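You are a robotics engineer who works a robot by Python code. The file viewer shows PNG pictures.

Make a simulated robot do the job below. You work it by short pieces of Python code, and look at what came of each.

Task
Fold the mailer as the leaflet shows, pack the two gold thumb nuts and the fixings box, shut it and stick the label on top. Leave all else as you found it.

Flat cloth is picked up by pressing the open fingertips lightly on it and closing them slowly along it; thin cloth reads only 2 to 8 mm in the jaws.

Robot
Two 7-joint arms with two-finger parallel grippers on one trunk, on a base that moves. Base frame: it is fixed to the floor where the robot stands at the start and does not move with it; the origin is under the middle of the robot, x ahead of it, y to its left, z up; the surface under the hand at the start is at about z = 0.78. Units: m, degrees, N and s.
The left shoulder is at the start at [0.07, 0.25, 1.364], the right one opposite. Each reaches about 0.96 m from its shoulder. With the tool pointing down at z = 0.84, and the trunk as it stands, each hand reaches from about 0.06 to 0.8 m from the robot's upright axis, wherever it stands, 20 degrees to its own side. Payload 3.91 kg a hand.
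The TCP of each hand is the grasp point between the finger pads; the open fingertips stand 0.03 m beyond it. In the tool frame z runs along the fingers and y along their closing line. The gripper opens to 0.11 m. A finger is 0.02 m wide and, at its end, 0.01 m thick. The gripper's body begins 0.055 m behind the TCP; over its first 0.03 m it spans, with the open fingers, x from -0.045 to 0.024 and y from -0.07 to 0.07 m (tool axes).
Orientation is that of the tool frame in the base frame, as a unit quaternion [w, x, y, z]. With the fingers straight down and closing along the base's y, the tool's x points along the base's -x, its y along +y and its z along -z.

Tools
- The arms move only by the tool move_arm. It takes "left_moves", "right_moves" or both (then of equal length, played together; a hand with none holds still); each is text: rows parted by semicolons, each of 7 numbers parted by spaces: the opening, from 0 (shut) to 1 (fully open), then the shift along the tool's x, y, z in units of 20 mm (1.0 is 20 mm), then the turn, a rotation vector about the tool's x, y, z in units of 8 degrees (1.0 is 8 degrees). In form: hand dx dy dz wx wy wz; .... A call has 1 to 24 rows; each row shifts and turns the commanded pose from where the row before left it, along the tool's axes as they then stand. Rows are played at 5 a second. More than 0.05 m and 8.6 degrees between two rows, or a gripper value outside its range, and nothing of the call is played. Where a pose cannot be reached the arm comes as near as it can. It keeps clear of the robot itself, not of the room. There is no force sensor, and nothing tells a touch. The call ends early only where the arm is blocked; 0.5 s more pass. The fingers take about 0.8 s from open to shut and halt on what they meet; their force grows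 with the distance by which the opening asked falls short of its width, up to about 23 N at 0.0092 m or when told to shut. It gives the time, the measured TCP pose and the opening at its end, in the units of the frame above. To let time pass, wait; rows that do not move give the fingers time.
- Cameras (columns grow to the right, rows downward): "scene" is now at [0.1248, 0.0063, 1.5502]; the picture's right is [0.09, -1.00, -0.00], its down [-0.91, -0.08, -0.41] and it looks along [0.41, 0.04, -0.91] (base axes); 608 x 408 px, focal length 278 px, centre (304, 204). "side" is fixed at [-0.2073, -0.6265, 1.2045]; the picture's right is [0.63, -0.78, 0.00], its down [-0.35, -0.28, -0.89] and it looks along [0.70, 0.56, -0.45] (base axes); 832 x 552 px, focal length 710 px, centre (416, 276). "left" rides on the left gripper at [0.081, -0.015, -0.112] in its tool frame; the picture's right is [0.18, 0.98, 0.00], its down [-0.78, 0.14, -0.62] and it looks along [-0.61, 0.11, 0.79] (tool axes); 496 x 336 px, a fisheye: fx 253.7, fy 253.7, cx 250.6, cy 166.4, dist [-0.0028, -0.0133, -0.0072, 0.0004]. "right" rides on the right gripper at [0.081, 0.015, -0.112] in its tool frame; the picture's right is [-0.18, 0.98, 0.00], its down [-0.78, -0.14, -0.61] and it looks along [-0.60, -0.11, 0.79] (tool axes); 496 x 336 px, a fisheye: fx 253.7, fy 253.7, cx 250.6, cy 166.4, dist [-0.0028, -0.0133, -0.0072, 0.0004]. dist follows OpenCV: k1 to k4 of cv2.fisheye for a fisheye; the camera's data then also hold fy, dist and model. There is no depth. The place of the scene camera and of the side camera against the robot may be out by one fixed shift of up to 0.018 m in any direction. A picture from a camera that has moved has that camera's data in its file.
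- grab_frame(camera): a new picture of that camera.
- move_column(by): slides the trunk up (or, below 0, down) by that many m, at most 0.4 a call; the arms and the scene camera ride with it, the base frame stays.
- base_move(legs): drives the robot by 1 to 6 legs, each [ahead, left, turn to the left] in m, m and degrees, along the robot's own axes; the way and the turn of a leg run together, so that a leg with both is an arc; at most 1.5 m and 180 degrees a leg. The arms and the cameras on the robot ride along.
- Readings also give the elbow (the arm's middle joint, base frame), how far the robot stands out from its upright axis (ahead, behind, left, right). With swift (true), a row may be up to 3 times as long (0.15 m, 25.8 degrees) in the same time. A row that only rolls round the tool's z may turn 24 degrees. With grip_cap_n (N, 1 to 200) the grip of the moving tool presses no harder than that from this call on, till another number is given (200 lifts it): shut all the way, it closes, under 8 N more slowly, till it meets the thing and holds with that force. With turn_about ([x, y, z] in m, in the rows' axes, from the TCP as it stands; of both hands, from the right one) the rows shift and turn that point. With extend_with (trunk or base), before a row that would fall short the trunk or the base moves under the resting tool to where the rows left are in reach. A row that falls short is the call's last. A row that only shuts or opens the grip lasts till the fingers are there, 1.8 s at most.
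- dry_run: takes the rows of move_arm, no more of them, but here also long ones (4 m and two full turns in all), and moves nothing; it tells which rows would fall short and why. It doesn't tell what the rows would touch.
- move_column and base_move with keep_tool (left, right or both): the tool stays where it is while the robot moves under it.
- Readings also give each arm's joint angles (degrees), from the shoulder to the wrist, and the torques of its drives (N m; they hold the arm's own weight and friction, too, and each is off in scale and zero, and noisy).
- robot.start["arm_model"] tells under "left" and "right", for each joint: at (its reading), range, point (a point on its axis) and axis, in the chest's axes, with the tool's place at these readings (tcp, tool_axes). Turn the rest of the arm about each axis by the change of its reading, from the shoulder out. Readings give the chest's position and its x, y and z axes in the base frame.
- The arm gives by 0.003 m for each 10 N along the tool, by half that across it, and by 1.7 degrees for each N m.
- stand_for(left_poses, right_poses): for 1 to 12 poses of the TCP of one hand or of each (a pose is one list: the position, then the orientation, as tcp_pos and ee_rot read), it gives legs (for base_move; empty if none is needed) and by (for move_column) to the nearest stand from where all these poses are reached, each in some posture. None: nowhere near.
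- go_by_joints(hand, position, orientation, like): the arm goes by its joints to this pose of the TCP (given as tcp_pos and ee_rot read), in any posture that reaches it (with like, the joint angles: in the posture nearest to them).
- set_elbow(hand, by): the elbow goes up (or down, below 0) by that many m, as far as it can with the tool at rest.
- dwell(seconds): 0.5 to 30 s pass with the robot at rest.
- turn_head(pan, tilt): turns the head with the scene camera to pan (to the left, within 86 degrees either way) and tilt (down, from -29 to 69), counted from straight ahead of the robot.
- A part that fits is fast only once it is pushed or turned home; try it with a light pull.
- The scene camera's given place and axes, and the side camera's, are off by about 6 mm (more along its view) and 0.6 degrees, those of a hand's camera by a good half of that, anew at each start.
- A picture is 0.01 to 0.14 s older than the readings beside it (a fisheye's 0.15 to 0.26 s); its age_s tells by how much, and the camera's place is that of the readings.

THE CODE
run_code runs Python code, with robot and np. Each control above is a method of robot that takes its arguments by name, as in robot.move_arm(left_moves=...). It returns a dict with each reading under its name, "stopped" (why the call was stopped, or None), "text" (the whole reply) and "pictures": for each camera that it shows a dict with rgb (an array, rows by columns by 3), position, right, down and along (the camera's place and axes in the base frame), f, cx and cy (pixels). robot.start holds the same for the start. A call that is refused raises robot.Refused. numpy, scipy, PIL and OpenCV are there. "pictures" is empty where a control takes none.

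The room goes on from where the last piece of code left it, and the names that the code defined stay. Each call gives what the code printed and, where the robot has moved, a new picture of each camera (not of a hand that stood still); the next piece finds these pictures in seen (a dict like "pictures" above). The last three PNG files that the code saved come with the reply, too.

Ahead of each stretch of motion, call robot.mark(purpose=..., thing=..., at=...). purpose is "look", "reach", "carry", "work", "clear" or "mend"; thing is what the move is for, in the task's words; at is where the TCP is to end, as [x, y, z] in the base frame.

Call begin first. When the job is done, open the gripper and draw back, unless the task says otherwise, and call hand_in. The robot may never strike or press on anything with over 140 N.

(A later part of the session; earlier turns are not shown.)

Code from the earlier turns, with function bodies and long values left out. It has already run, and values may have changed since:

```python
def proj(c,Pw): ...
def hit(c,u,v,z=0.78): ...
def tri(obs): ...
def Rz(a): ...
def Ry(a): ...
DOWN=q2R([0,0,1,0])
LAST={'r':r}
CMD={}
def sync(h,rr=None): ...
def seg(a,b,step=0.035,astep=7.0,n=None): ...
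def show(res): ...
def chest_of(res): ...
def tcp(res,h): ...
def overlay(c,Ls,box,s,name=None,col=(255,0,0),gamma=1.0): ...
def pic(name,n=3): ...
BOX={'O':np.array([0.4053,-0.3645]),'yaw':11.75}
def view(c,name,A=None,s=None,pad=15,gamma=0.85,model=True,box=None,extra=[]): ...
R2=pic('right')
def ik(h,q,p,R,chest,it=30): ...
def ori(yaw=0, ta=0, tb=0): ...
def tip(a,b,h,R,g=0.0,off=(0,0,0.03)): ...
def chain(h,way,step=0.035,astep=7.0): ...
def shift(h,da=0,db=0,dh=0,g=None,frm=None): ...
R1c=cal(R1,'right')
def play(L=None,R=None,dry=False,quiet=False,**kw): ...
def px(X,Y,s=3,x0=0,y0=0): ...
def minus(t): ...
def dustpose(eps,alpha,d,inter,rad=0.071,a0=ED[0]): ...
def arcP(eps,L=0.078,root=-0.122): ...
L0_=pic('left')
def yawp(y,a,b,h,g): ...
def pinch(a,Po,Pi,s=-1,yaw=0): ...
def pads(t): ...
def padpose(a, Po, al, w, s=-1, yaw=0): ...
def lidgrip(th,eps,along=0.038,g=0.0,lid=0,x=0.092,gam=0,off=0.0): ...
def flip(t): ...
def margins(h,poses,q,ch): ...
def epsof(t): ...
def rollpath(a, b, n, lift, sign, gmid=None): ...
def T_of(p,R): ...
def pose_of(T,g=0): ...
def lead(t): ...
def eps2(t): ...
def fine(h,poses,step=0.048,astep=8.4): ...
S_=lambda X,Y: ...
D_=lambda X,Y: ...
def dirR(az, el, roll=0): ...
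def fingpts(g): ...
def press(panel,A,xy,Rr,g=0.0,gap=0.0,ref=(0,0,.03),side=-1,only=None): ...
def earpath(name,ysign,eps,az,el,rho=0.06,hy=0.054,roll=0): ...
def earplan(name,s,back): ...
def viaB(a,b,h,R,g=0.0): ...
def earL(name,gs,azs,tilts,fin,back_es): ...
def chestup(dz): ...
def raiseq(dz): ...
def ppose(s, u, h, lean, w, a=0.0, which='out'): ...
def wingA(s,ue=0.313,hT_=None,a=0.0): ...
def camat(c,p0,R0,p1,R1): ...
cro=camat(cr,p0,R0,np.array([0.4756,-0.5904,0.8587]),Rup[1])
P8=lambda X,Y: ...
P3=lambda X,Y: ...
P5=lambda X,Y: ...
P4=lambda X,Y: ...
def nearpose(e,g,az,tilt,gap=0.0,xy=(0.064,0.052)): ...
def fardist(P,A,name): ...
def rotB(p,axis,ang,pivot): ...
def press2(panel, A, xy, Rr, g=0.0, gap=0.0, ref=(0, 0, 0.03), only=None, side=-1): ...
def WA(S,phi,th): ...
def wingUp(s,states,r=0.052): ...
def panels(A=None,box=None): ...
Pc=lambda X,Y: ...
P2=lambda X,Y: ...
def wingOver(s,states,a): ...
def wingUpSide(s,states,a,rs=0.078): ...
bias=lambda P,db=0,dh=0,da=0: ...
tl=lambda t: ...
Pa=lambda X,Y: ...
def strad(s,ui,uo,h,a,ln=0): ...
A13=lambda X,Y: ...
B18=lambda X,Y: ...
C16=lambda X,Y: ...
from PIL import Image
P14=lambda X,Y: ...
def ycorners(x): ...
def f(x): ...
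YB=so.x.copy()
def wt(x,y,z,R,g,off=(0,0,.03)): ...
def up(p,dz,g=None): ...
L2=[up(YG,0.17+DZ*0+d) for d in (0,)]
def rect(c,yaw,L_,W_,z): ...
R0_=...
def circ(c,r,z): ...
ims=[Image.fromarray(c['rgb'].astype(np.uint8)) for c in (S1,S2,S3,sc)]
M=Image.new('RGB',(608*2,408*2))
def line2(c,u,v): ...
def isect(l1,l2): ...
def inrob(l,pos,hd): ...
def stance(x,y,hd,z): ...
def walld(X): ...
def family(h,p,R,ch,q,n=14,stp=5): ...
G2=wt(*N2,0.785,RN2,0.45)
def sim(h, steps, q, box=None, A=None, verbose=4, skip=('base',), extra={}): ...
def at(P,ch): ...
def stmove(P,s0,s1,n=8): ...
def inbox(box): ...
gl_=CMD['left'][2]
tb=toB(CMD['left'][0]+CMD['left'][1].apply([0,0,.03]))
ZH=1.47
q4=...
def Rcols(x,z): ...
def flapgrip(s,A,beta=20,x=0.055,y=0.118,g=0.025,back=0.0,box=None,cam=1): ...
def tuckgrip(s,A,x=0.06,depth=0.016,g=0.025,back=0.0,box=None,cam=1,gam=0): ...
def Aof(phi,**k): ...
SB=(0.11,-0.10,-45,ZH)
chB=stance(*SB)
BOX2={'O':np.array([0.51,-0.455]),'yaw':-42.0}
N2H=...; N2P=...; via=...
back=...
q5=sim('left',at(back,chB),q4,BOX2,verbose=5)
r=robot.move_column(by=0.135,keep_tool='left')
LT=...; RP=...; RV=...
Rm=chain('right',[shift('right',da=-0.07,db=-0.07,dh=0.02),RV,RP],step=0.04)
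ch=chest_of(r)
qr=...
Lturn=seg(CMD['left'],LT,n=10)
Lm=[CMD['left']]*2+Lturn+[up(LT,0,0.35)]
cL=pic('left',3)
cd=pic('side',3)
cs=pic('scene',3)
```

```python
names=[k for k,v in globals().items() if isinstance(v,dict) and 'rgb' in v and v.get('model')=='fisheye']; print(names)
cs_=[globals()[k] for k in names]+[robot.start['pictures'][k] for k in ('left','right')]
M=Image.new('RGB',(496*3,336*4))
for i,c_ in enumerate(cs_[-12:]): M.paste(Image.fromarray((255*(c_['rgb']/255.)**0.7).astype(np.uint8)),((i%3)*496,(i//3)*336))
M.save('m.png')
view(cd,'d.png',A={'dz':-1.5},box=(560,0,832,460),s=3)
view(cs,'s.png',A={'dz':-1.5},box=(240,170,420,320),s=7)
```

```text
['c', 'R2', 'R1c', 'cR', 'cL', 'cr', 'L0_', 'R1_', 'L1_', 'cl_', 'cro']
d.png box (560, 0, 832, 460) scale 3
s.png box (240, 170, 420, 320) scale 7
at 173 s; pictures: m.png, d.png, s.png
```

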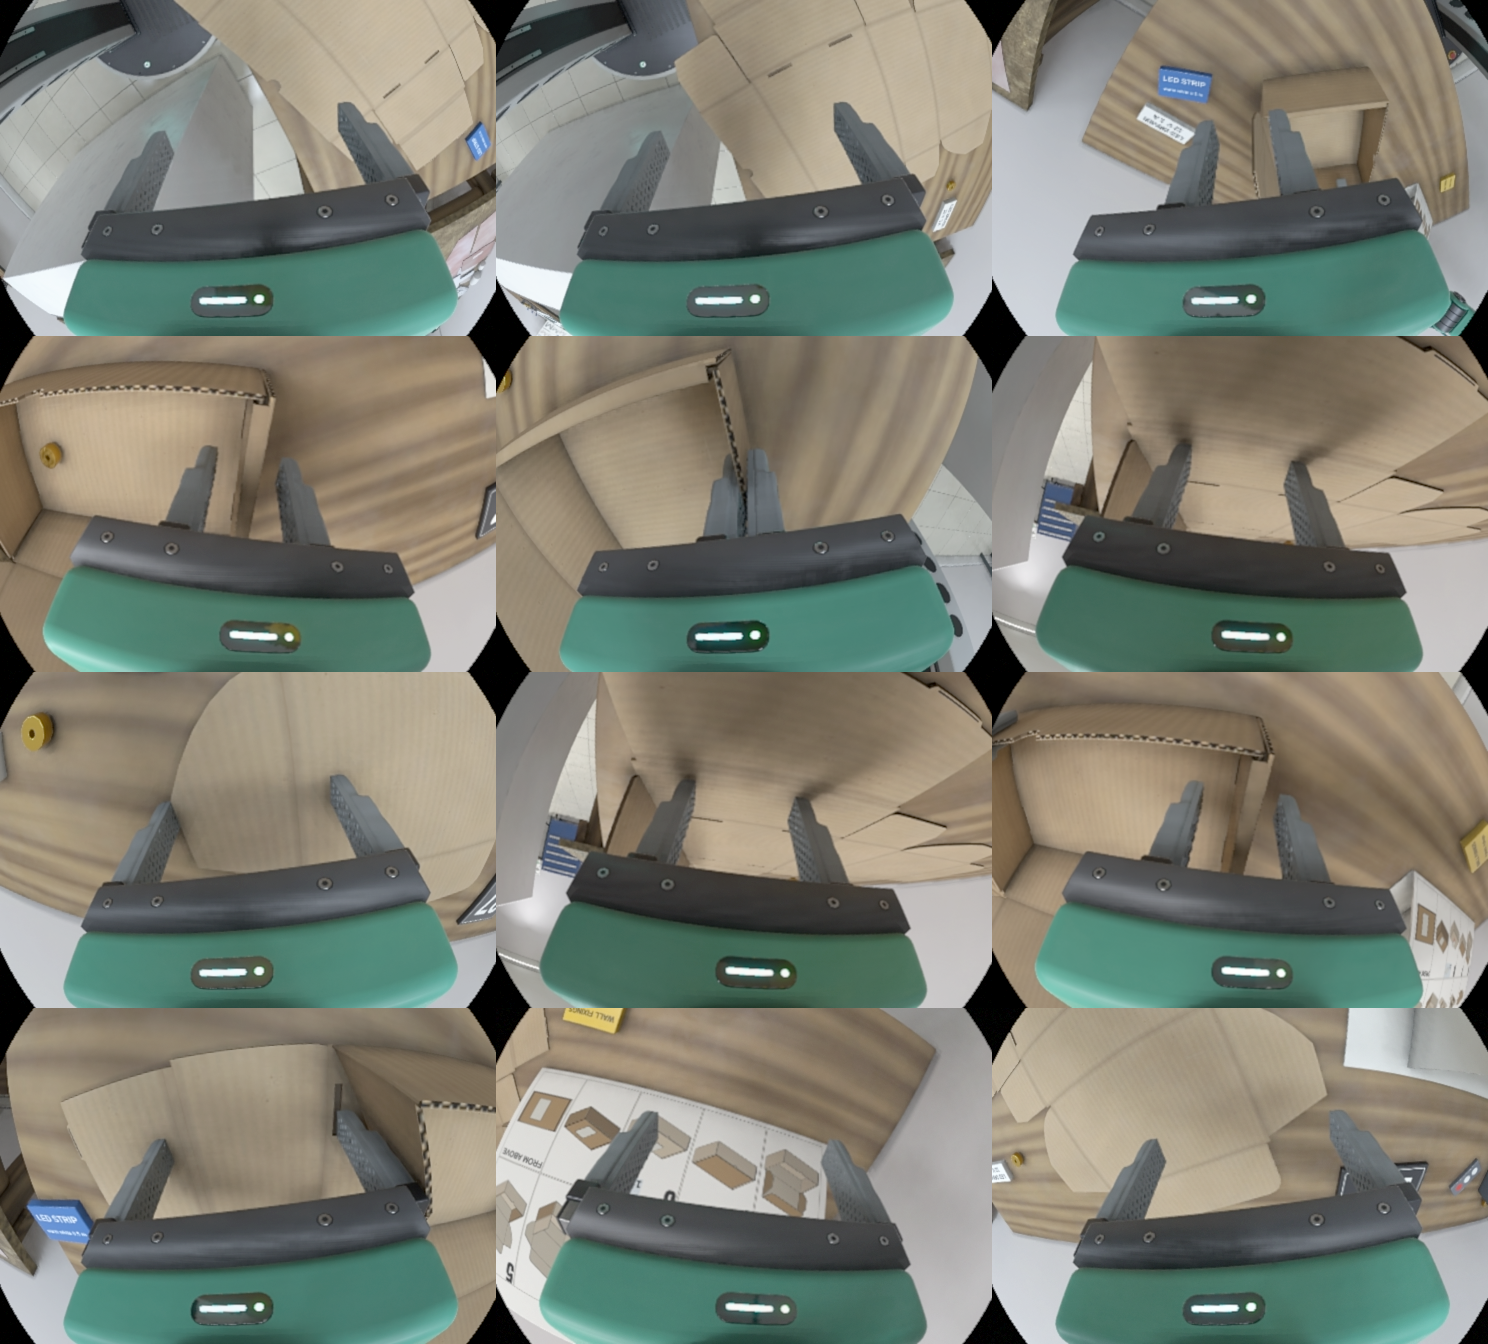

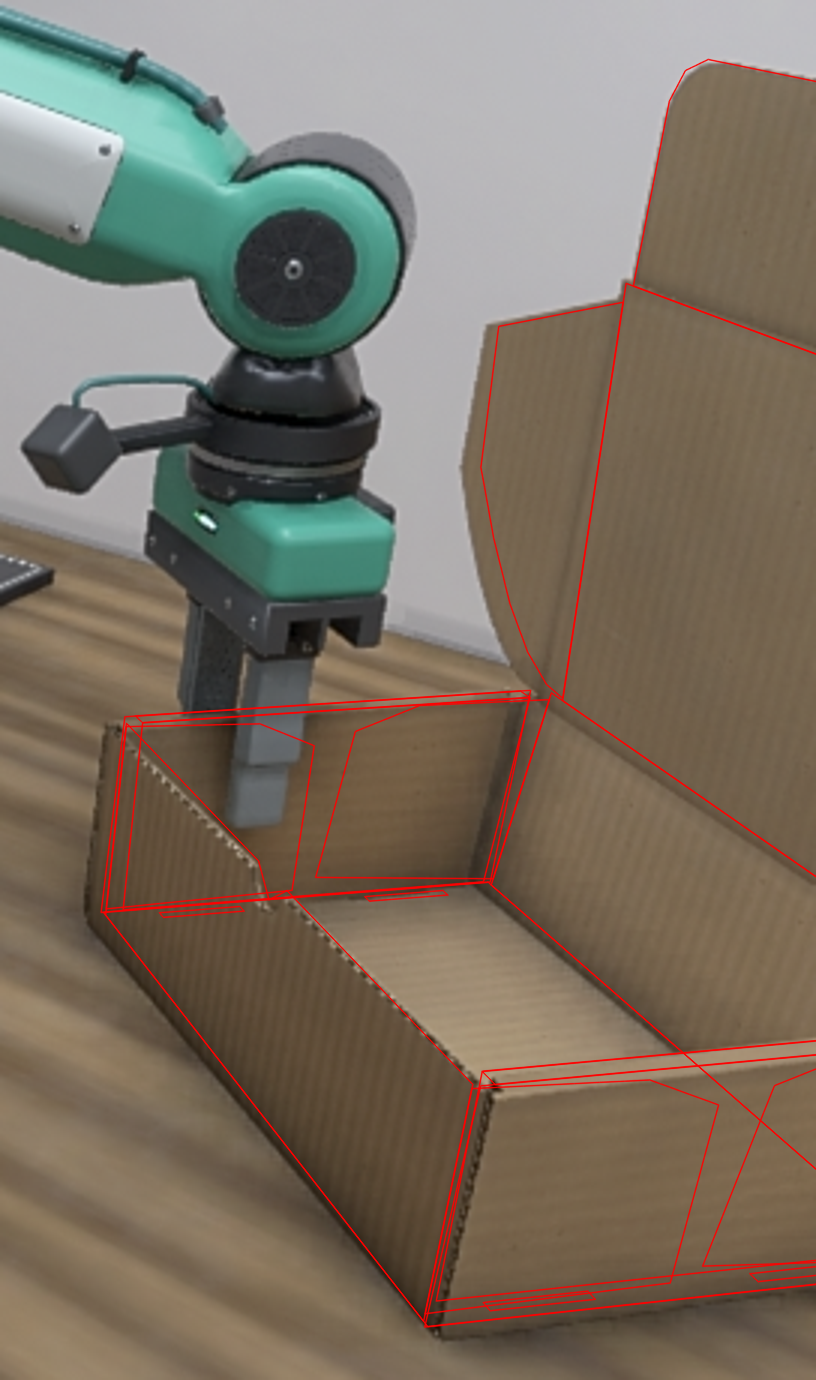

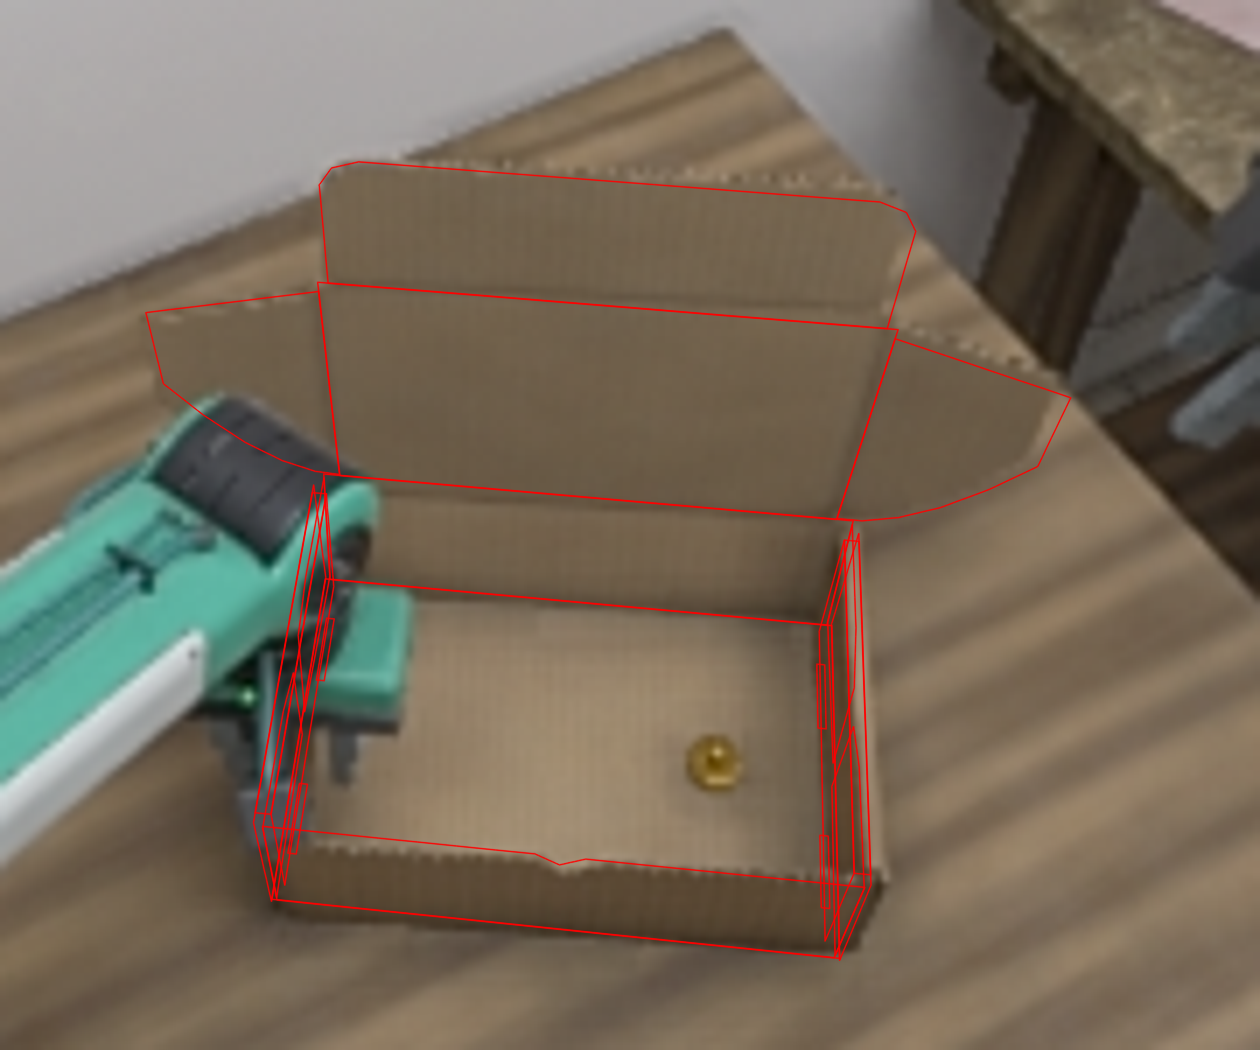

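```python
r=LAST['r']; SA2=(0.078,-0.093,-14.7,1.4705); SB=(0.11,-0.095,-45,1.4705); chB=stance(*SB)
V1=[np.array([0.68,-0.20,1.02]),Rz(-15)*Ry(-8)*DOWN,0.4]
Lup=chain('left',[up(CMD['left'],0.06),[np.array([0.60,-0.27,0.985]),Rz(-30)*Ry(-4)*DOWN,0.35],V1],step=0.04)
q1=sim('left',at(Lup,chest_of(r)),r['left_joint angles'],BOX,skip=('base','sL','tL','iL','eFL','eBL'))
q2=sim('left',stmove(V1,SA2,SB),q1,BOX)
qr=sim('right',stmove(CMD['right'],SA2,SB),r['right_joint angles'],BOX)
V2=[np.array([0.79,0.11,1.03]),Rz(25)*Ry(-5)*DOWN,0.45]
Lgo=chain(V1,[[np.array([0.75,-0.05,1.03]),Rz(5)*Ry(-8)*DOWN,0.4],V2],step=0.045)
q3=sim('left',at(Lgo,chB),q2,BOX)
cV=camat(cL,*tcp(r,'left'),V2[0],V2[1])
for nm,p in (('lab end',(0.75,0.32,0.857)),('lab back',(0.864,0.31,0.857)),('nut',(0.915,0.295,0.79))): print(nm,proj(cV,p).round(0))
sim('left',at(chain(V2,[up(G2,0.19)]),chB),q3,BOX)
```

```text
0 [ 0.56 -0.33  0.89] [ 42.  -5. -74.  56.  40. -78.  32.] elb [0.45 0.01 1.18]
   4 [ 0.6  -0.27  0.98] [ 43.   8. -68.  79.  39. -88.  46.] elb [0.49 0.09 1.19]
   7 [ 0.68 -0.2   1.02] [ 45.  16. -62.  81.  39. -89.  53.] elb [0.5  0.14 1.2 ]
left margins [108.  18.  73.  54. 124.  26. 119.] | fing-F 35@0
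   0 [ 0.68 -0.2   1.02] [ 43.  20. -60.  86.  39. -89.  55.] elb [0.52 0.15 1.2 ]
   4 [ 0.68 -0.2   1.02] [ 33.  39. -53. 101.  41. -89.  66.] elb [0.58 0.17 1.21]
   7 [ 0.68 -0.2   1.02] [ 22.  53. -47. 111.  44. -84.  75.] elb [0.63 0.18 1.24]
left margins [ 88.  43.  87.  33. 120.  25.  97.] | clear
   0 [ 0.4  -0.7   1.04] [ 38.  76. -67.  99.  82. -51. -44.] elb [ 0.02 -0.74  1.38]
   4 [ 0.4  -0.7   1.04] [ 47.  55. -68.  91.  76. -63. -49.] elb [-0.01 -0.71  1.31]
   7 [ 0.4  -0.7   1.04] [ 53.  40. -70.  83.  73. -69. -53.] elb [-0.01 -0.68  1.29]
right margins [104.  63.  77.  45.  82.  46. 119.] | fing-dR 43@0
   0 [ 0.7  -0.16  1.02] [ 19.  58. -44. 112.  46. -82.  77.] elb [0.63 0.21 1.26]
   4 [ 0.76 -0.01  1.03] [  2.  80. -36. 110.  59. -63.  87.] elb [0.63 0.3  1.39]
   7 [0.79 0.11 1.03] [ -8.  96. -40. 103.  77. -41.  89.] elb [0.63 0.3  1.5 ]
left margins [ 58.  51. 103.  32.  87.  33.  82.] | arm-wall 27@6
lab end [388. 125.]
lab back [329. 170.]
nut [295. 157.]
   0 [0.81 0.14 1.03] [ -9.  97. -42.  98.  84. -38.  77.] elb [0.63 0.3  1.5 ]
   4 [0.88 0.24 1.01] [ -7.  92. -45.  75. 111. -41.  21.] elb [0.63 0.31 1.47]
   6 [0.92 0.3  1.01] [ -3.  86. -42.  58. 114. -50.  -2.] elb [0.63 0.31 1.43]
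left margins [ 57.  50. 102.  46.  50.  65.  95.] | arm-wall 25@4; body-wall 18@6
at 173 s; pictures: none, as the robot has not moved
```

```python
robot.mark(purpose='reach',thing='second gold thumb nut',at=[float(v) for v in G2[0]])
res=play(Lup,None)
if not res['stopped']:
    d=Rz(31.35).apply([0.032,-0.002,0])
    r=robot.base_move(legs=[[float(d[0]),float(d[1]),-33.3]],keep_tool='both'); LAST['r']=r
    print(r['stopped'],r['robot x, y, heading']); show(r)
```

```text
t 175.3 chest z 1.4704
left [ 0.6794 -0.2     1.0208] err mm [-0.6  0.   0.8] deg [-0.3 -0.2 -0.2] w 0.0437 q [44.6, 16.2, -62.2, 83.0, 39.2, -88.7, 53.8] elb [0.5033, 0.1499, 1.1975] tq [21.02, -1.35, 7.02, 5.81, -0.15, -0.04, 0.06]
right [ 0.3952 -0.7044  1.0355] err mm [-1.  -2.4 -1.7] deg [-0.1 -0.3  0.2] w 0.0329 q [35.3, 81.6, -68.1, 100.8, 83.9, -45.3, -44.3] elb [0.0289, -0.7463, 1.412] tq [10.97, 17.62, 12.02, 0.66, 0.5, 0.07, -0.21]
None [0.1083, -0.0954, -49.0]
t 180.8 chest z 1.4696
left [ 0.6784 -0.2058  1.0211] err mm [-1.6 -5.8  1.1] deg [-0.4  0.1 -1.2] w 0.0437 q [19.1, 58.4, -45.6, 114.0, 45.3, -81.1, 77.8] elb [0.6529, 0.1704, 1.2651] tq [10.8, 14.42, 7.7, 5.12, -0.13, 0.04, 0.06]
right [ 0.3867 -0.7063  1.037 ] err mm [-9.5 -4.3 -0.2] deg [ 0.  -0.3 -0.5] w 0.0329 q [55.3, 36.7, -72.5, 81.0, 73.5, -68.6, -54.4] elb [-0.0202, -0.6639, 1.2888] tq [24.42, 4.83, 12.32, 3.34, 0.64, 0.07, -0.07]
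at 181 s; pictures: scene, right, left, side
```

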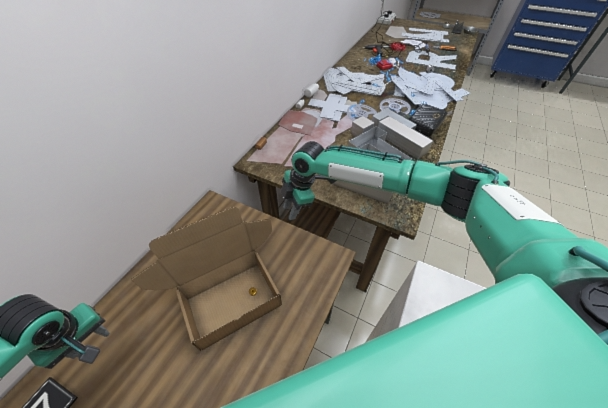

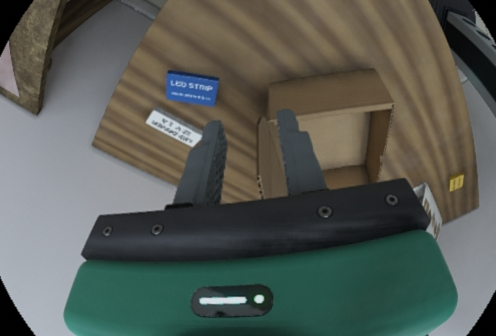

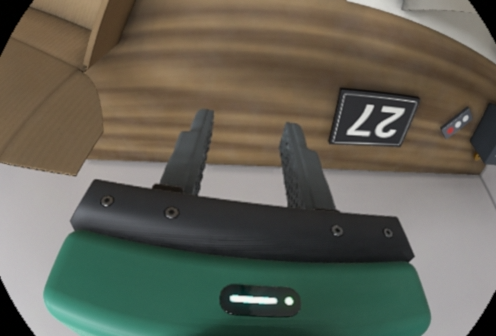

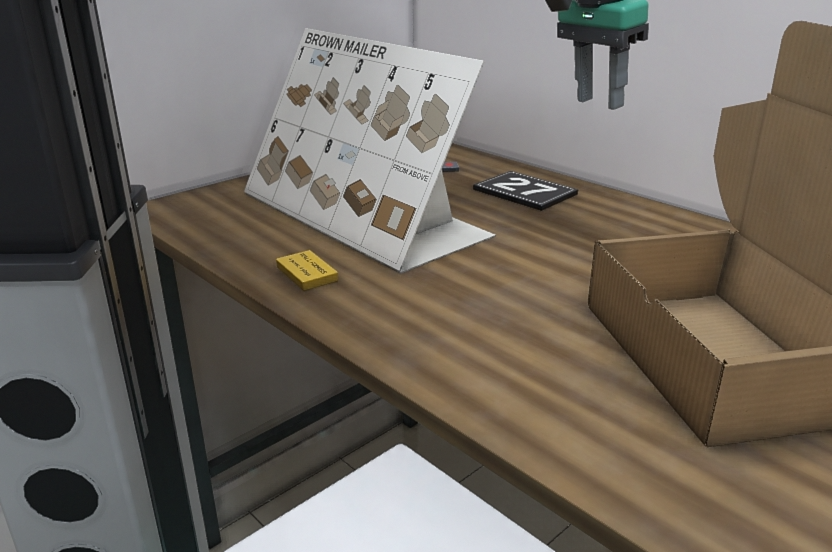

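```python
sync('left',r); sync('right',r)
cd=pic('side',3); cL0=pic('left',4)
def fingw(P):
    w=P[2]*0.055
    return [P[0]+P[1].apply(np.array([[-.01,s*w,0.0],[-.01,s*w,.03],[.01,s*w,.03],[.01,s*(w+.01),.03],[-.01,s*(w+.01),.03],[-.01,s*w,.03]])) for s in (1,-1)]
overlay(cd,fingw(CMD['left']),(540,20,660,130),7,'d.png')
chB=chest_of(r)
Lgo=chain('left',[[np.array([0.75,-0.05,1.03]),Rz(5)*Ry(-8)*DOWN,0.4],V2],step=0.045)
q3=sim('left',at(Lgo,chB),r['left_joint angles'],BOX)
res=play(Lgo,None)
cL=pic('left',5)
overlay(cL,[],(0,0,496,336),3,'l.png',gamma=0.75)
overlay(cL,[],(260,70,440,220),8,'l2.png',gamma=0.75)
```

```text
0 [ 0.7  -0.17  1.02] [ 15.  64. -43. 114.  48. -78.  80.] elb [0.65 0.2  1.29]
   4 [ 0.76 -0.01  1.03] [ -2.  88. -39. 112.  61. -53.  93.] elb [0.65 0.27 1.44]
   7 [0.79 0.11 1.03] [ -8. 102. -49. 104.  80. -32.  92.] elb [0.66 0.26 1.53]
left margins [58. 45. 98. 30. 84. 37. 77.] | clear
t 183.6 chest z 1.4699
left [0.7888 0.109  1.0321] err mm [-1.2 -1.   2.1] deg [-0.1 -0.2  0.1] w 0.0486 q [-7.6, 102.3, -50.0, 105.0, 79.1, -31.0, 92.9] elb [0.6547, 0.2598, 1.5393] tq [5.97, 24.42, 4.97, -0.33, -0.04, 0.01, 0.03]
right [ 0.3871 -0.7058  1.0372] err mm [0.4 0.5 0.2] deg [0. 0. 0.] w 0.0329 q [55.3, 36.7, -72.5, 80.8, 73.6, -68.6, -54.5] elb [-0.0202, -0.6639, 1.2888] tq [23.82, 4.62, 12.77, 2.43, 0.74, 0.03, -0.27]
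at 184 s; pictures: scene, left, side, d.png, l.png, l2.png
```

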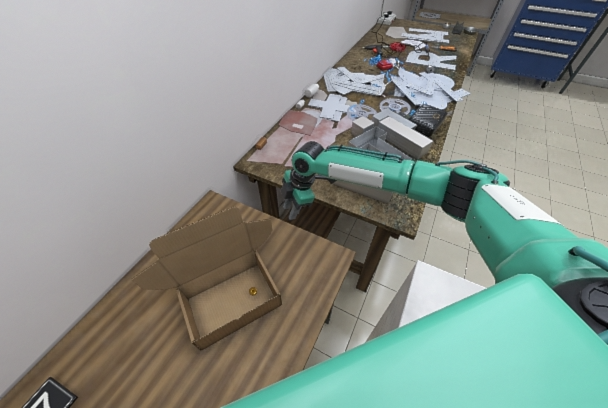

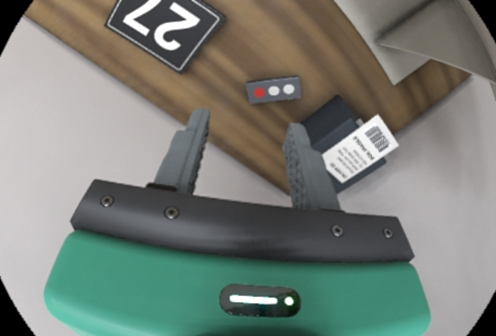

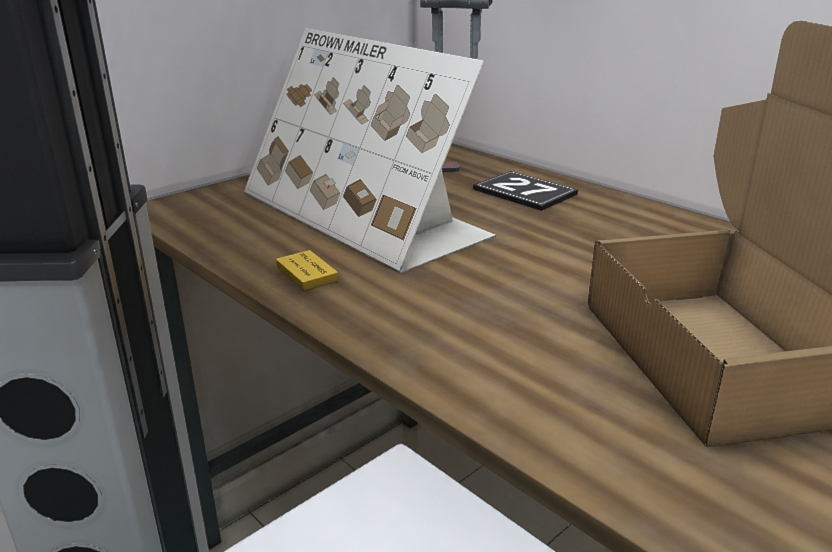

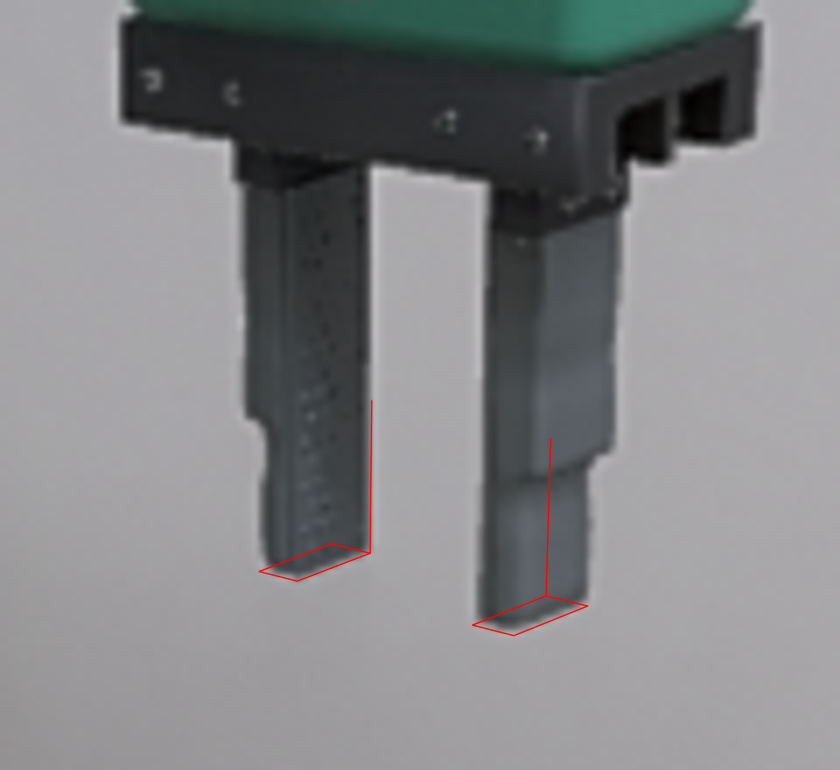

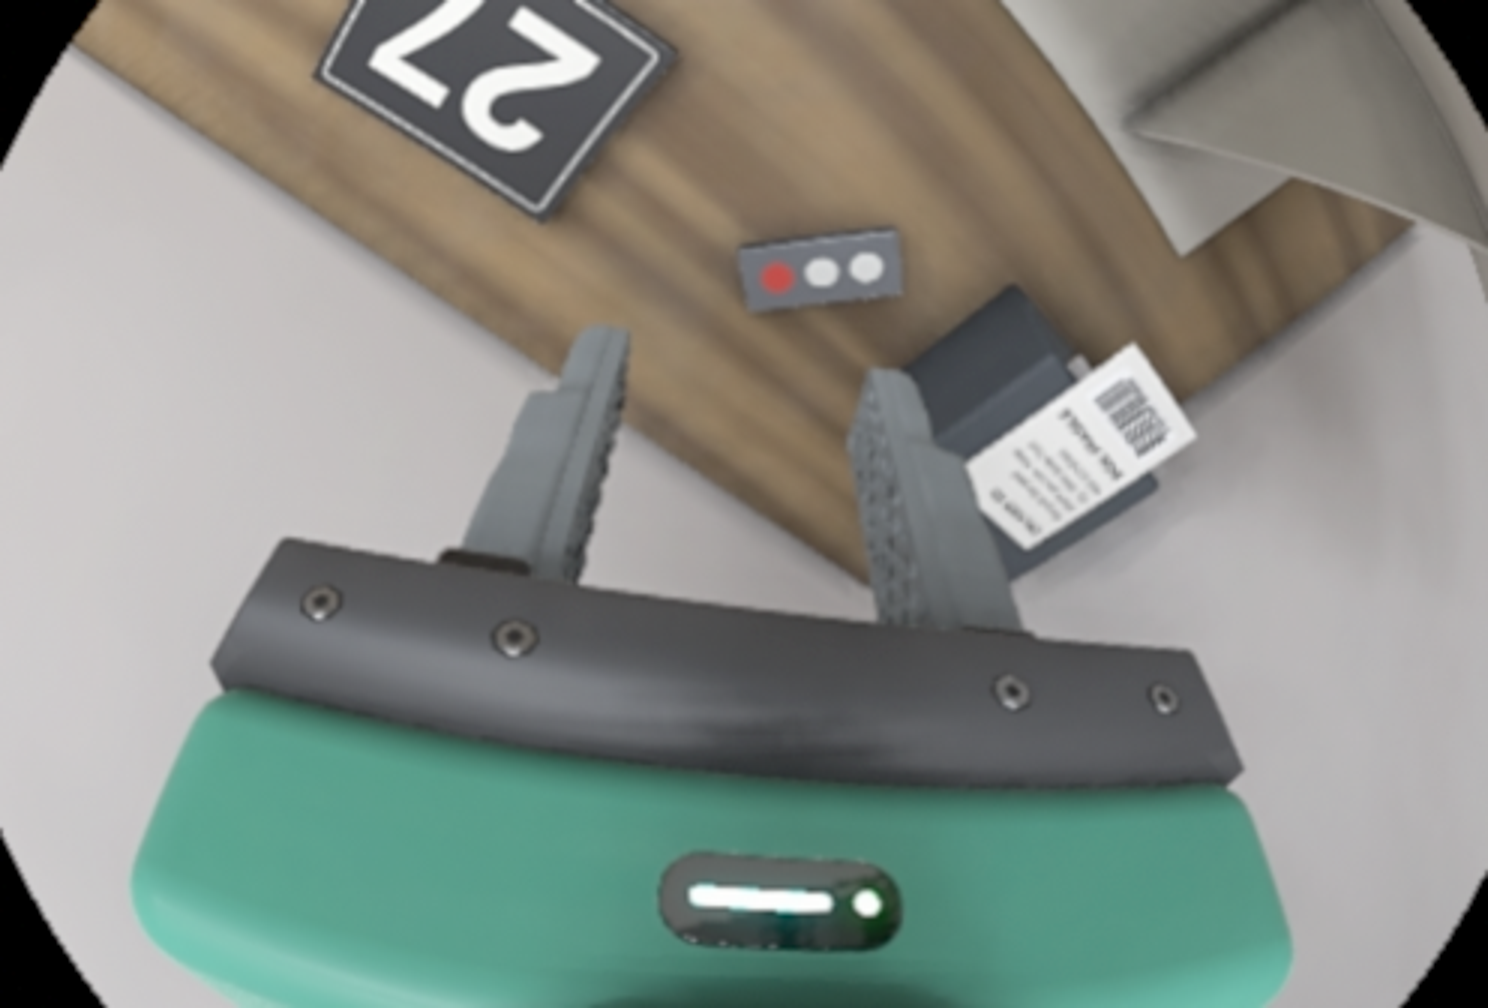

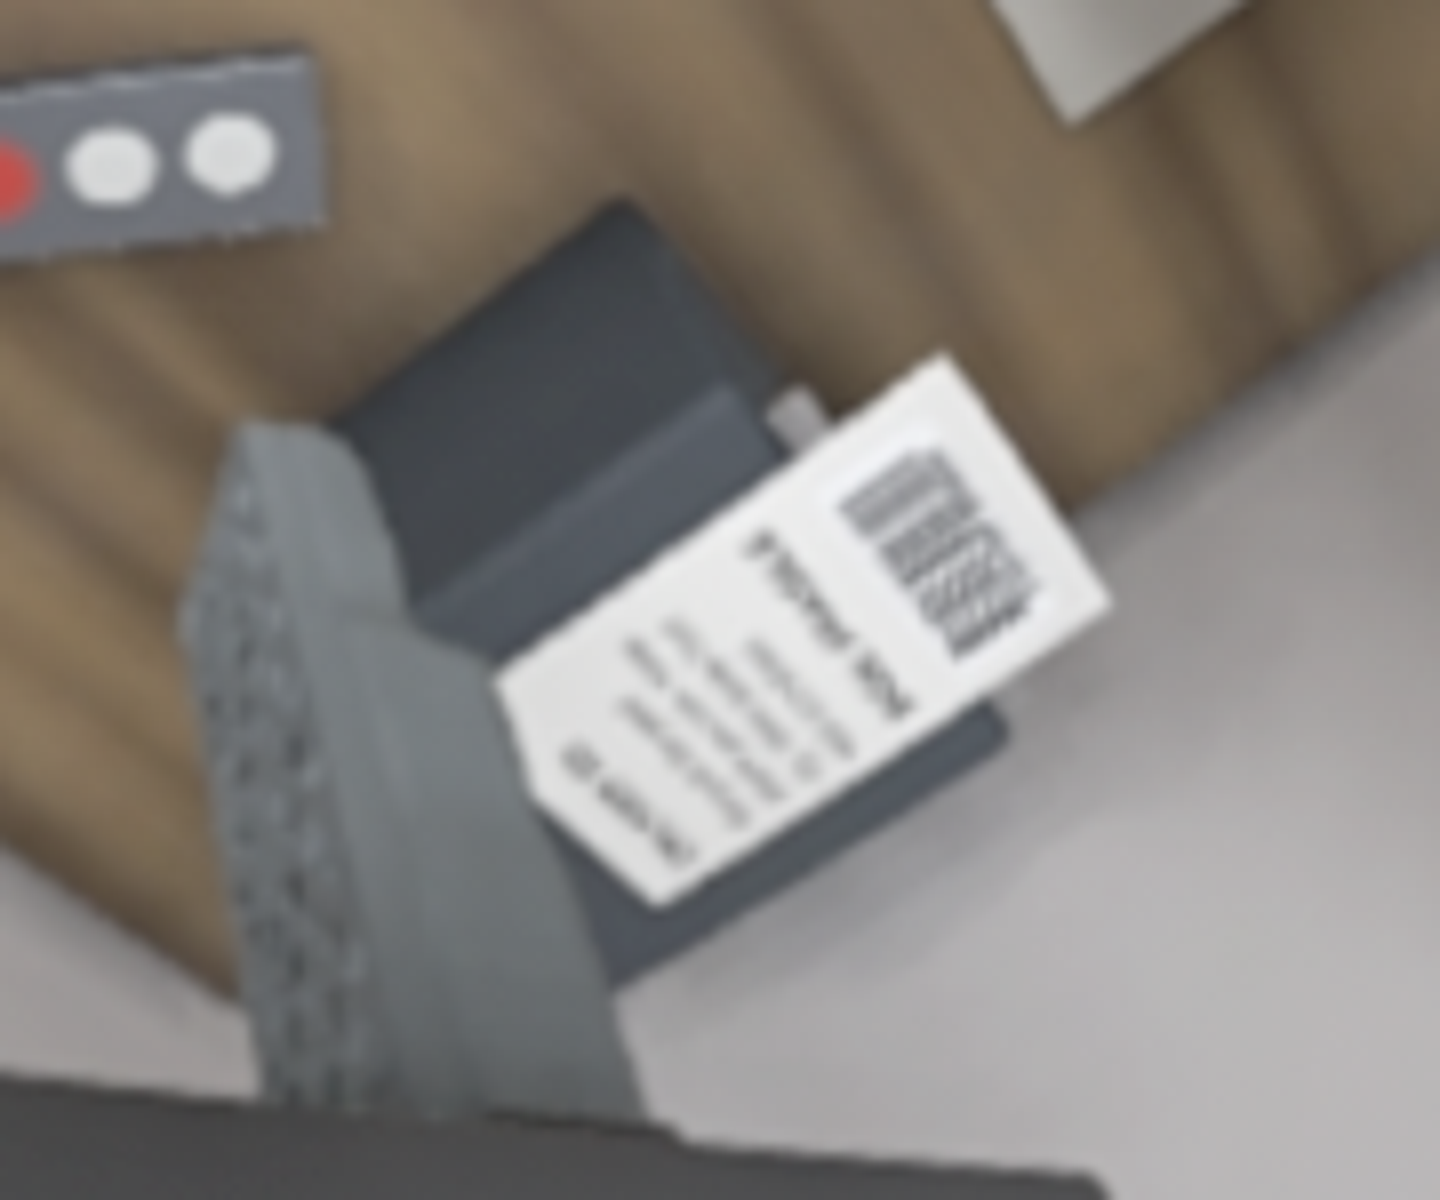

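```python
cLa=cL
Q=lambda X,Y: px(X,Y,8,260,70)
LABa={'FR':Q(945,352),'FL':Q(1112,602),'BL':Q(658,908)}
for z in (0.85,0.857,0.865):
    P={k:hit(cLa,*v,z=z) for k,v in LABa.items()}; print(z,{k:v[:2].round(4) for k,v in P.items()},np.linalg.norm(P['FR']-P['FL']).round(4),np.linalg.norm(P['BL']-P['FL']).round(4))
b=hit(cLa,*Q(622,197),z=0.78); print('disp bottom FR',b.round(4))
for z in (0.845,0.85,0.857,0.865): print(z,'top FR',hit(cLa,*Q(725,382),z=z).round(4),'top FL',hit(cLa,*Q(1010,735),z=z).round(4))
print('table left edge',hit(cLa,*Q(1100,515),z=.78).round(4),hit(cLa,*P3(1412,225),z=.78).round(4),'back edge',hit(cLa,*P3(860,578),z=.78).round(4),hit(cLa,*P3(620,415),z=.78).round(4))
print('foot plate',hit(cLa,*P3(1182,257),z=.782).round(3),'remote',hit(cLa,*P3(822,272),z=.79).round(3))
overlay(cL0,[],(420,80,496,190),10,'l0.png',gamma=0.6)
```

```text
0.85 {'FR': array([0.7497, 0.2967]), 'FL': array([0.7599, 0.3736]), 'BL': array([0.8756, 0.3598])} 0.0776 0.1166
0.857 {'FR': array([0.7488, 0.2909]), 'FL': array([0.7588, 0.3659]), 'BL': array([0.8717, 0.3525])} 0.0757 0.1137
0.865 {'FR': array([0.7479, 0.2843]), 'FL': array([0.7575, 0.3572]), 'BL': array([0.8672, 0.3441])} 0.0735 0.1104
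disp bottom FR [0.781  0.2697 0.78  ]
0.845 top FR [0.782  0.2726 0.845 ] top FL [0.7967 0.3908 0.845 ]
0.85 top FR [0.7808 0.269  0.85  ] top FL [0.7953 0.3851 0.85  ]
0.857 top FR [0.7792 0.2639 0.857 ] top FL [0.7933 0.3772 0.857 ]
0.865 top FR [0.7774 0.2581 0.865 ] top FL [0.7911 0.3681 0.865 ]
table left edge [0.7579 0.424  0.78  ] [0.5554 0.445  0.78  ] back edge [1.0063 0.3539 0.78  ] [0.9799 0.1469 0.78  ]
foot plate [0.703 0.332 0.782] remote [0.836 0.182 0.79 ]
at 184 s; pictures: l0.png
```

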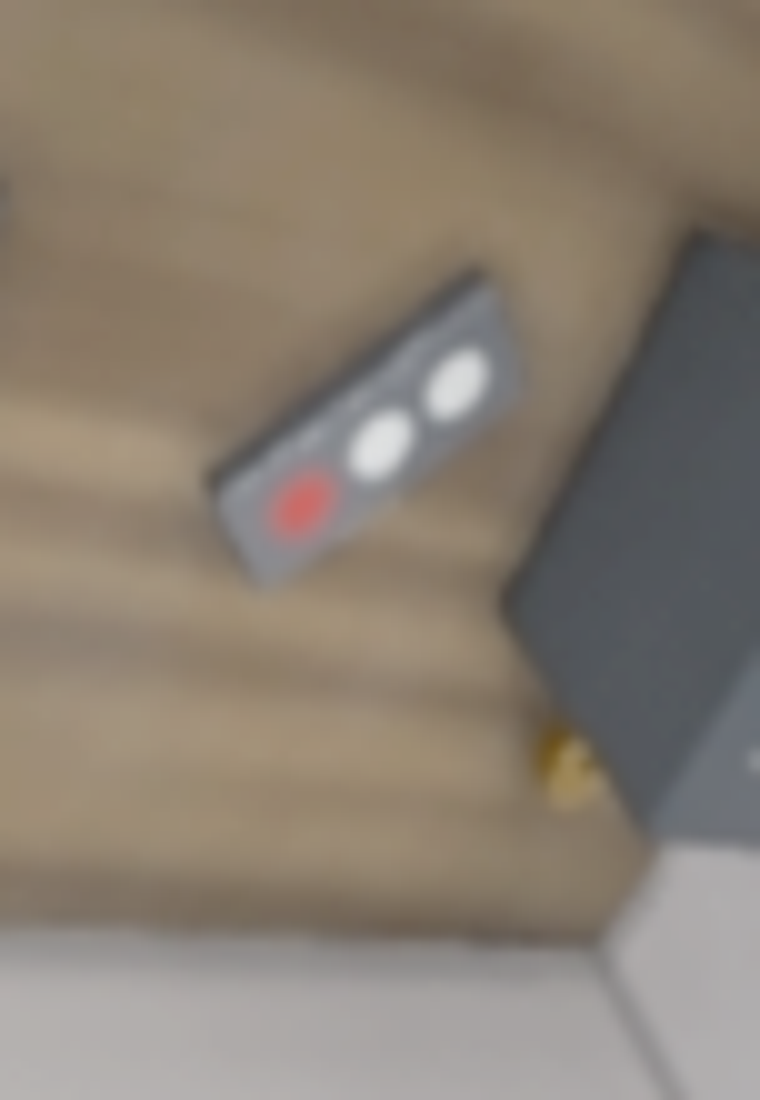

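```python
Q0=lambda X,Y: px(X,Y,10,420,80)
print('nut',hit(cL0,*Q0(578,778),z=0.793).round(4))
print('disp bottom FR',hit(cL0,*Q0(697,228),z=.78).round(4),'BR',hit(cL0,*Q0(502,605),z=.78).round(4),'top BR',hit(cL0,*Q0(652,838),z=.851).round(4),'table corner',hit(cL0,*Q0(603,945),z=.78).round(4))
print('red',tri([(cL0,*Q0(305,507)),(cLa,*P3(778,278))]))
r=LAST['r']; chB=chest_of(r)
N2=np.array([0.935,0.305])
RH2=Rz(-7)*Ry(-6)*DOWN
H2=[np.array([0.92,0.285,0.99]),RH2,0.45]
Lgo=chain('left',[H2],step=0.04)
q3=sim('left',at(Lgo,chB),r['left_joint angles'],BOX)
cV=camat(cLa,*tcp(r,'left'),H2[0],H2[1]); print(cV['position'])
for nm,p in (('lab end',(0.75,0.32,0.857)),('lab back',(0.864,0.31,0.857)),('disp back',(0.895,0.30,0.851)),('nut',(*N2,0.79))): print(nm,proj(cV,p).round(0))
play(Lgo,None,dry=True)
```

```text
nut [0.9329 0.3107 0.793 ]
disp bottom FR [0.7833 0.2745 0.78  ] BR [0.8886 0.2609 0.78  ] top BR [0.891  0.2635 0.851 ] table corner [1.0148 0.3928 0.78  ]
red (array([0.85150922, 0.16602892, 0.79111982]), [0.0007298969831674168, 0.0007298969831673655])
   0 [0.81 0.14 1.02] [ -8. 101. -51.  99.  87. -29.  77.] elb [0.66 0.26 1.53]
   4 [0.9  0.26 1.  ] [ -1.  94. -61.  71. 125. -30.   8.] elb [0.65 0.27 1.48]
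   5 [0.92 0.28 0.99] [  1.  90. -61.  61. 132. -34.  -7.] elb [0.65 0.27 1.45]
left margins [58. 46. 86. 45. 32. 81. 95.] | body-wall 26@5; arm-wall 35@5
[0.83263596 0.28468597 1.08990811]
lab end [304. -99.]
lab back [282.   9.]
disp back [268.  38.]
nut [267.  57.]
every row is in reach
at 184 s; pictures: scene, side
```

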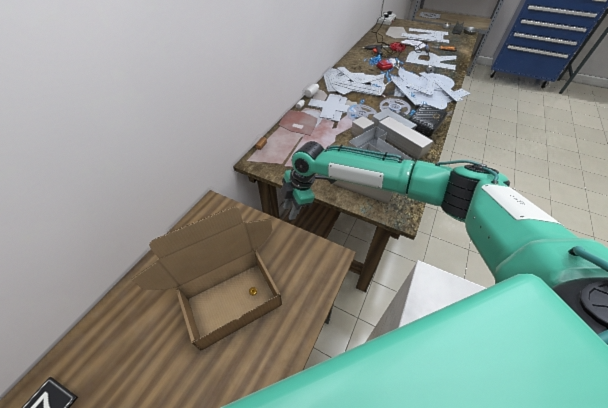

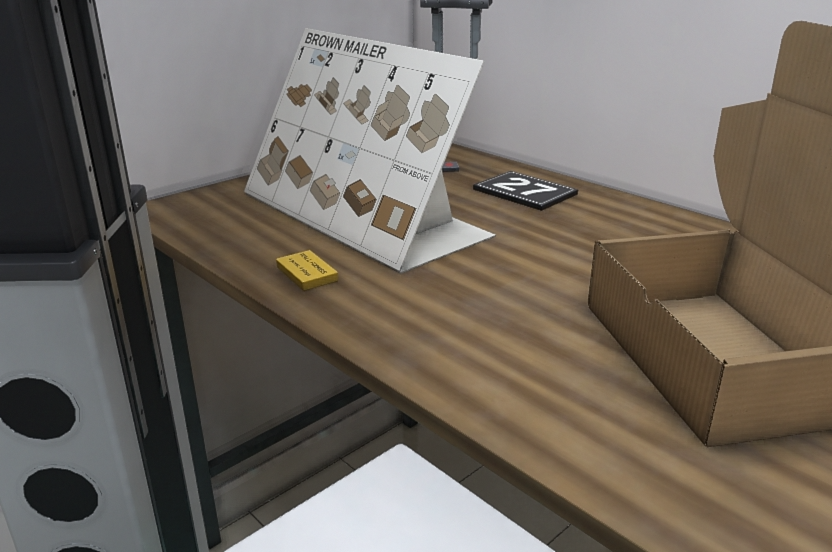

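```python
def walld(X): return np.minimum((0.52-0.133*X[:,0]-X[:,1])*0.991,(1.005+0.13*(X[:,1]-0.31)-X[:,0])*0.991).min()
N2=np.array([0.933,0.311])
G2=wt(*N2,0.7855,RH2,0.45)
H2=[G2[0]+[-0.003,-0.008,0.205],RH2,0.45]
Lgo=chain('left',[H2],step=0.04)
q3=sim('left',at(Lgo,chB),r['left_joint angles'],BOX)
q4=sim('left',at(seg(up(H2,-0.12),G2,n=4),chestup(-0.12)),q3,BOX)
robot.mark(purpose='reach',thing='second gold thumb nut',at=[float(v) for v in G2[0]])
res=play(Lgo,None)
cLb=pic('left',4)
overlay(cLb,[circ(N2,0.0125,0.794)],(130,0,430,200),4,'l.png',gamma=0.75)
```

```text
0 [0.81 0.14 1.03] [ -8. 102. -51.  99.  89. -28.  76.] elb [0.66 0.26 1.54]
   4 [0.9  0.27 1.02] [  3.  96. -66.  71. 130. -32.   4.] elb [0.65 0.28 1.5 ]
   5 [0.93 0.3  1.02] [  6.  93. -68.  61. 137. -36. -12.] elb [0.65 0.28 1.47]
left margins [58. 45. 79. 45. 27. 79. 96.] | body-wall 22@5; arm-wall 28@5
   0 [0.93 0.31 0.88] [  6.  90. -67.  58. 137. -36. -13.] elb [0.65 0.27 1.33]
   3 [0.93 0.31 0.82] [  7.  80. -67.  45. 136. -38. -17.] elb [0.65 0.26 1.26]
left margins [ 72.  57.  80.  43.  27.  77. 155.] | body-wall 14@3; arm-wall 16@3; fing-wall 43@3
t 185.3 chest z 1.4701
left [0.9261 0.3027 1.0194] err mm [-0.8 -0.7 -0.9] deg [-0.3  0.   0.2] w 0.0486 q [7.7, 94.0, -70.5, 62.2, 138.7, -35.1, -12.5] elb [0.6476, 0.2747, 1.4808] tq [3.47, 30.71, 4.25, -4.81, 0.03, 0.03, 0.01]
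right [ 0.3888 -0.705   1.0367] err mm [ 2.1  1.3 -0.3] deg [-0.1  0.1 -0.1] w 0.0329 q [55.2, 36.7, -72.5, 80.7, 73.7, -68.6, -54.7] elb [-0.0202, -0.6639, 1.2888] tq [23.49, 4.91, 13.2, 3.53, 0.67, 0.13, -0.14]
at 185 s; pictures: scene, left, side, l.png
```

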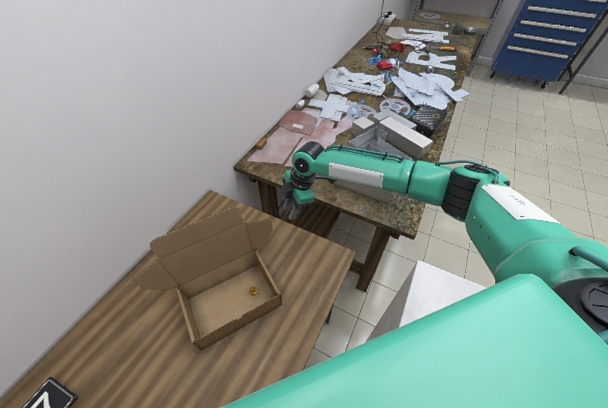

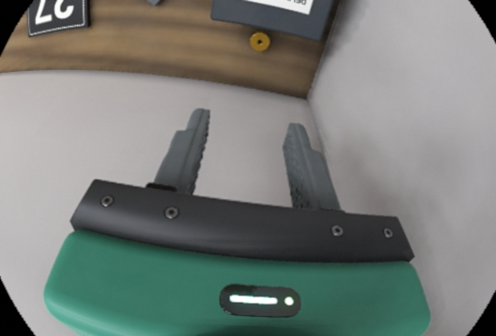

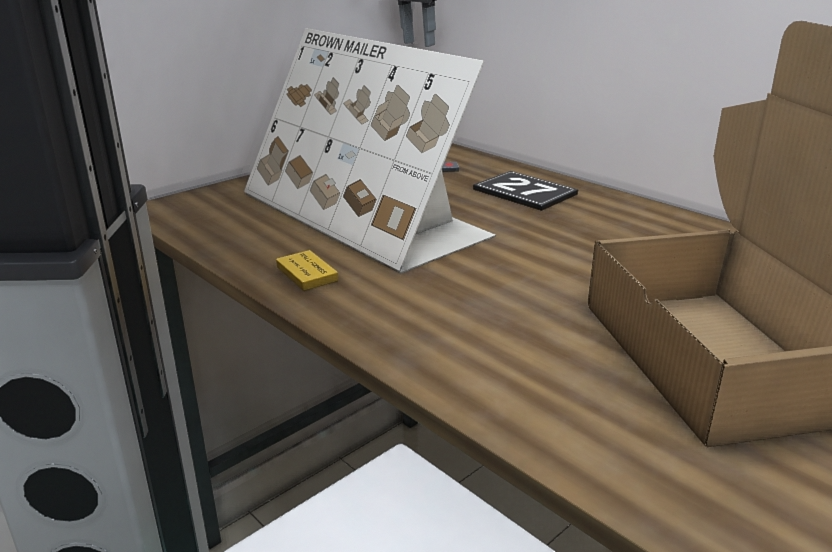

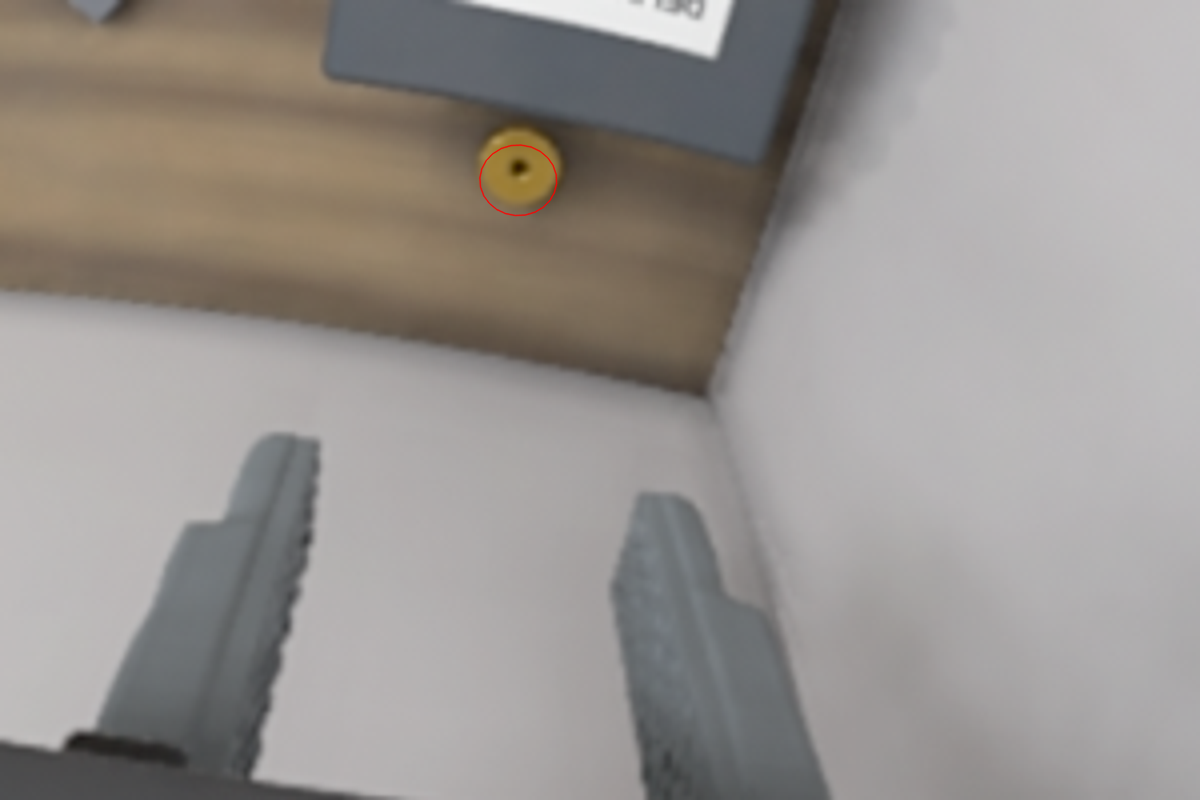

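```python
Qb=lambda X,Y: px(X,Y,4,130,0)
print('nut',hit(cLb,*Qb(520,167),z=0.795).round(4),tri([(cLb,*Qb(520,167)),(cL0,*Q0(578,778))]))
print('corner',hit(cLb,*Qb(708,397),z=.78).round(4),'left edge',hit(cLb,*Qb(775,200),z=.78).round(4),'back edge',hit(cLb,*Qb(400,335),z=.78).round(4))
print('label BL',tri([(cLb,*Qb(718,58)),(cLa,*LABa['BL'])]))
print('disp BR',tri([(cLb,*Qb(325,76)),(cL0,*Q0(652,838))]),hit(cLb,*Qb(758,163),z=.851).round(4))
r=robot.move_column(by=-0.12,keep_tool='right'); LAST['r']=r; print(r['stopped']); sync('left',r); show(r)
cLc=pic('left',4)
N2=hit(cLb,*Qb(520,167),z=0.795)[:2]
overlay(cLc,[circ(N2,0.0125,0.795)],(130,0,430,200),4,'l.png',gamma=0.75)
```

```text
nut [0.928  0.3113 0.795 ] (array([0.93041458, 0.31051968, 0.7932087 ]), [0.0020041871279952825, 0.002004187127995329])
corner [1.0163 0.3907 0.78  ] left edge [0.9337 0.4009 0.78  ] back edge [0.9999 0.2727 0.78  ]
label BL (array([0.87514164, 0.35841541, 0.85122164]), [0.00019747618960962626, 0.00019747618960958718])
disp BR (array([0.88758766, 0.25792192, 0.85428031]), [0.0002893936894625825, 0.0002893936894627715]) [0.9034 0.3737 0.851 ]
None
t 187.7 chest z 1.3508
left [0.925  0.3028 0.9002] err mm [0. 0. 0.] deg [0. 0. 0.] w 0.0486 q [9.2, 93.8, -71.7, 62.1, 138.2, -35.1, -12.2] elb [0.647, 0.2773, 1.3614] tq [3.36, 29.48, 4.2, -4.87, 0.0, -0.01, -0.01]
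right [ 0.3891 -0.7047  1.038 ] err mm [2.4 1.6 1. ] deg [-0.1  0.1 -0. ] w 0.0329 q [63.0, 40.2, -69.0, 89.7, 78.3, -79.0, -49.2] elb [-0.0275, -0.6874, 1.2145] tq [24.08, 3.72, 12.94, 1.63, 0.45, 0.18, -0.17]
at 188 s; pictures: scene, left, side, l.png
```

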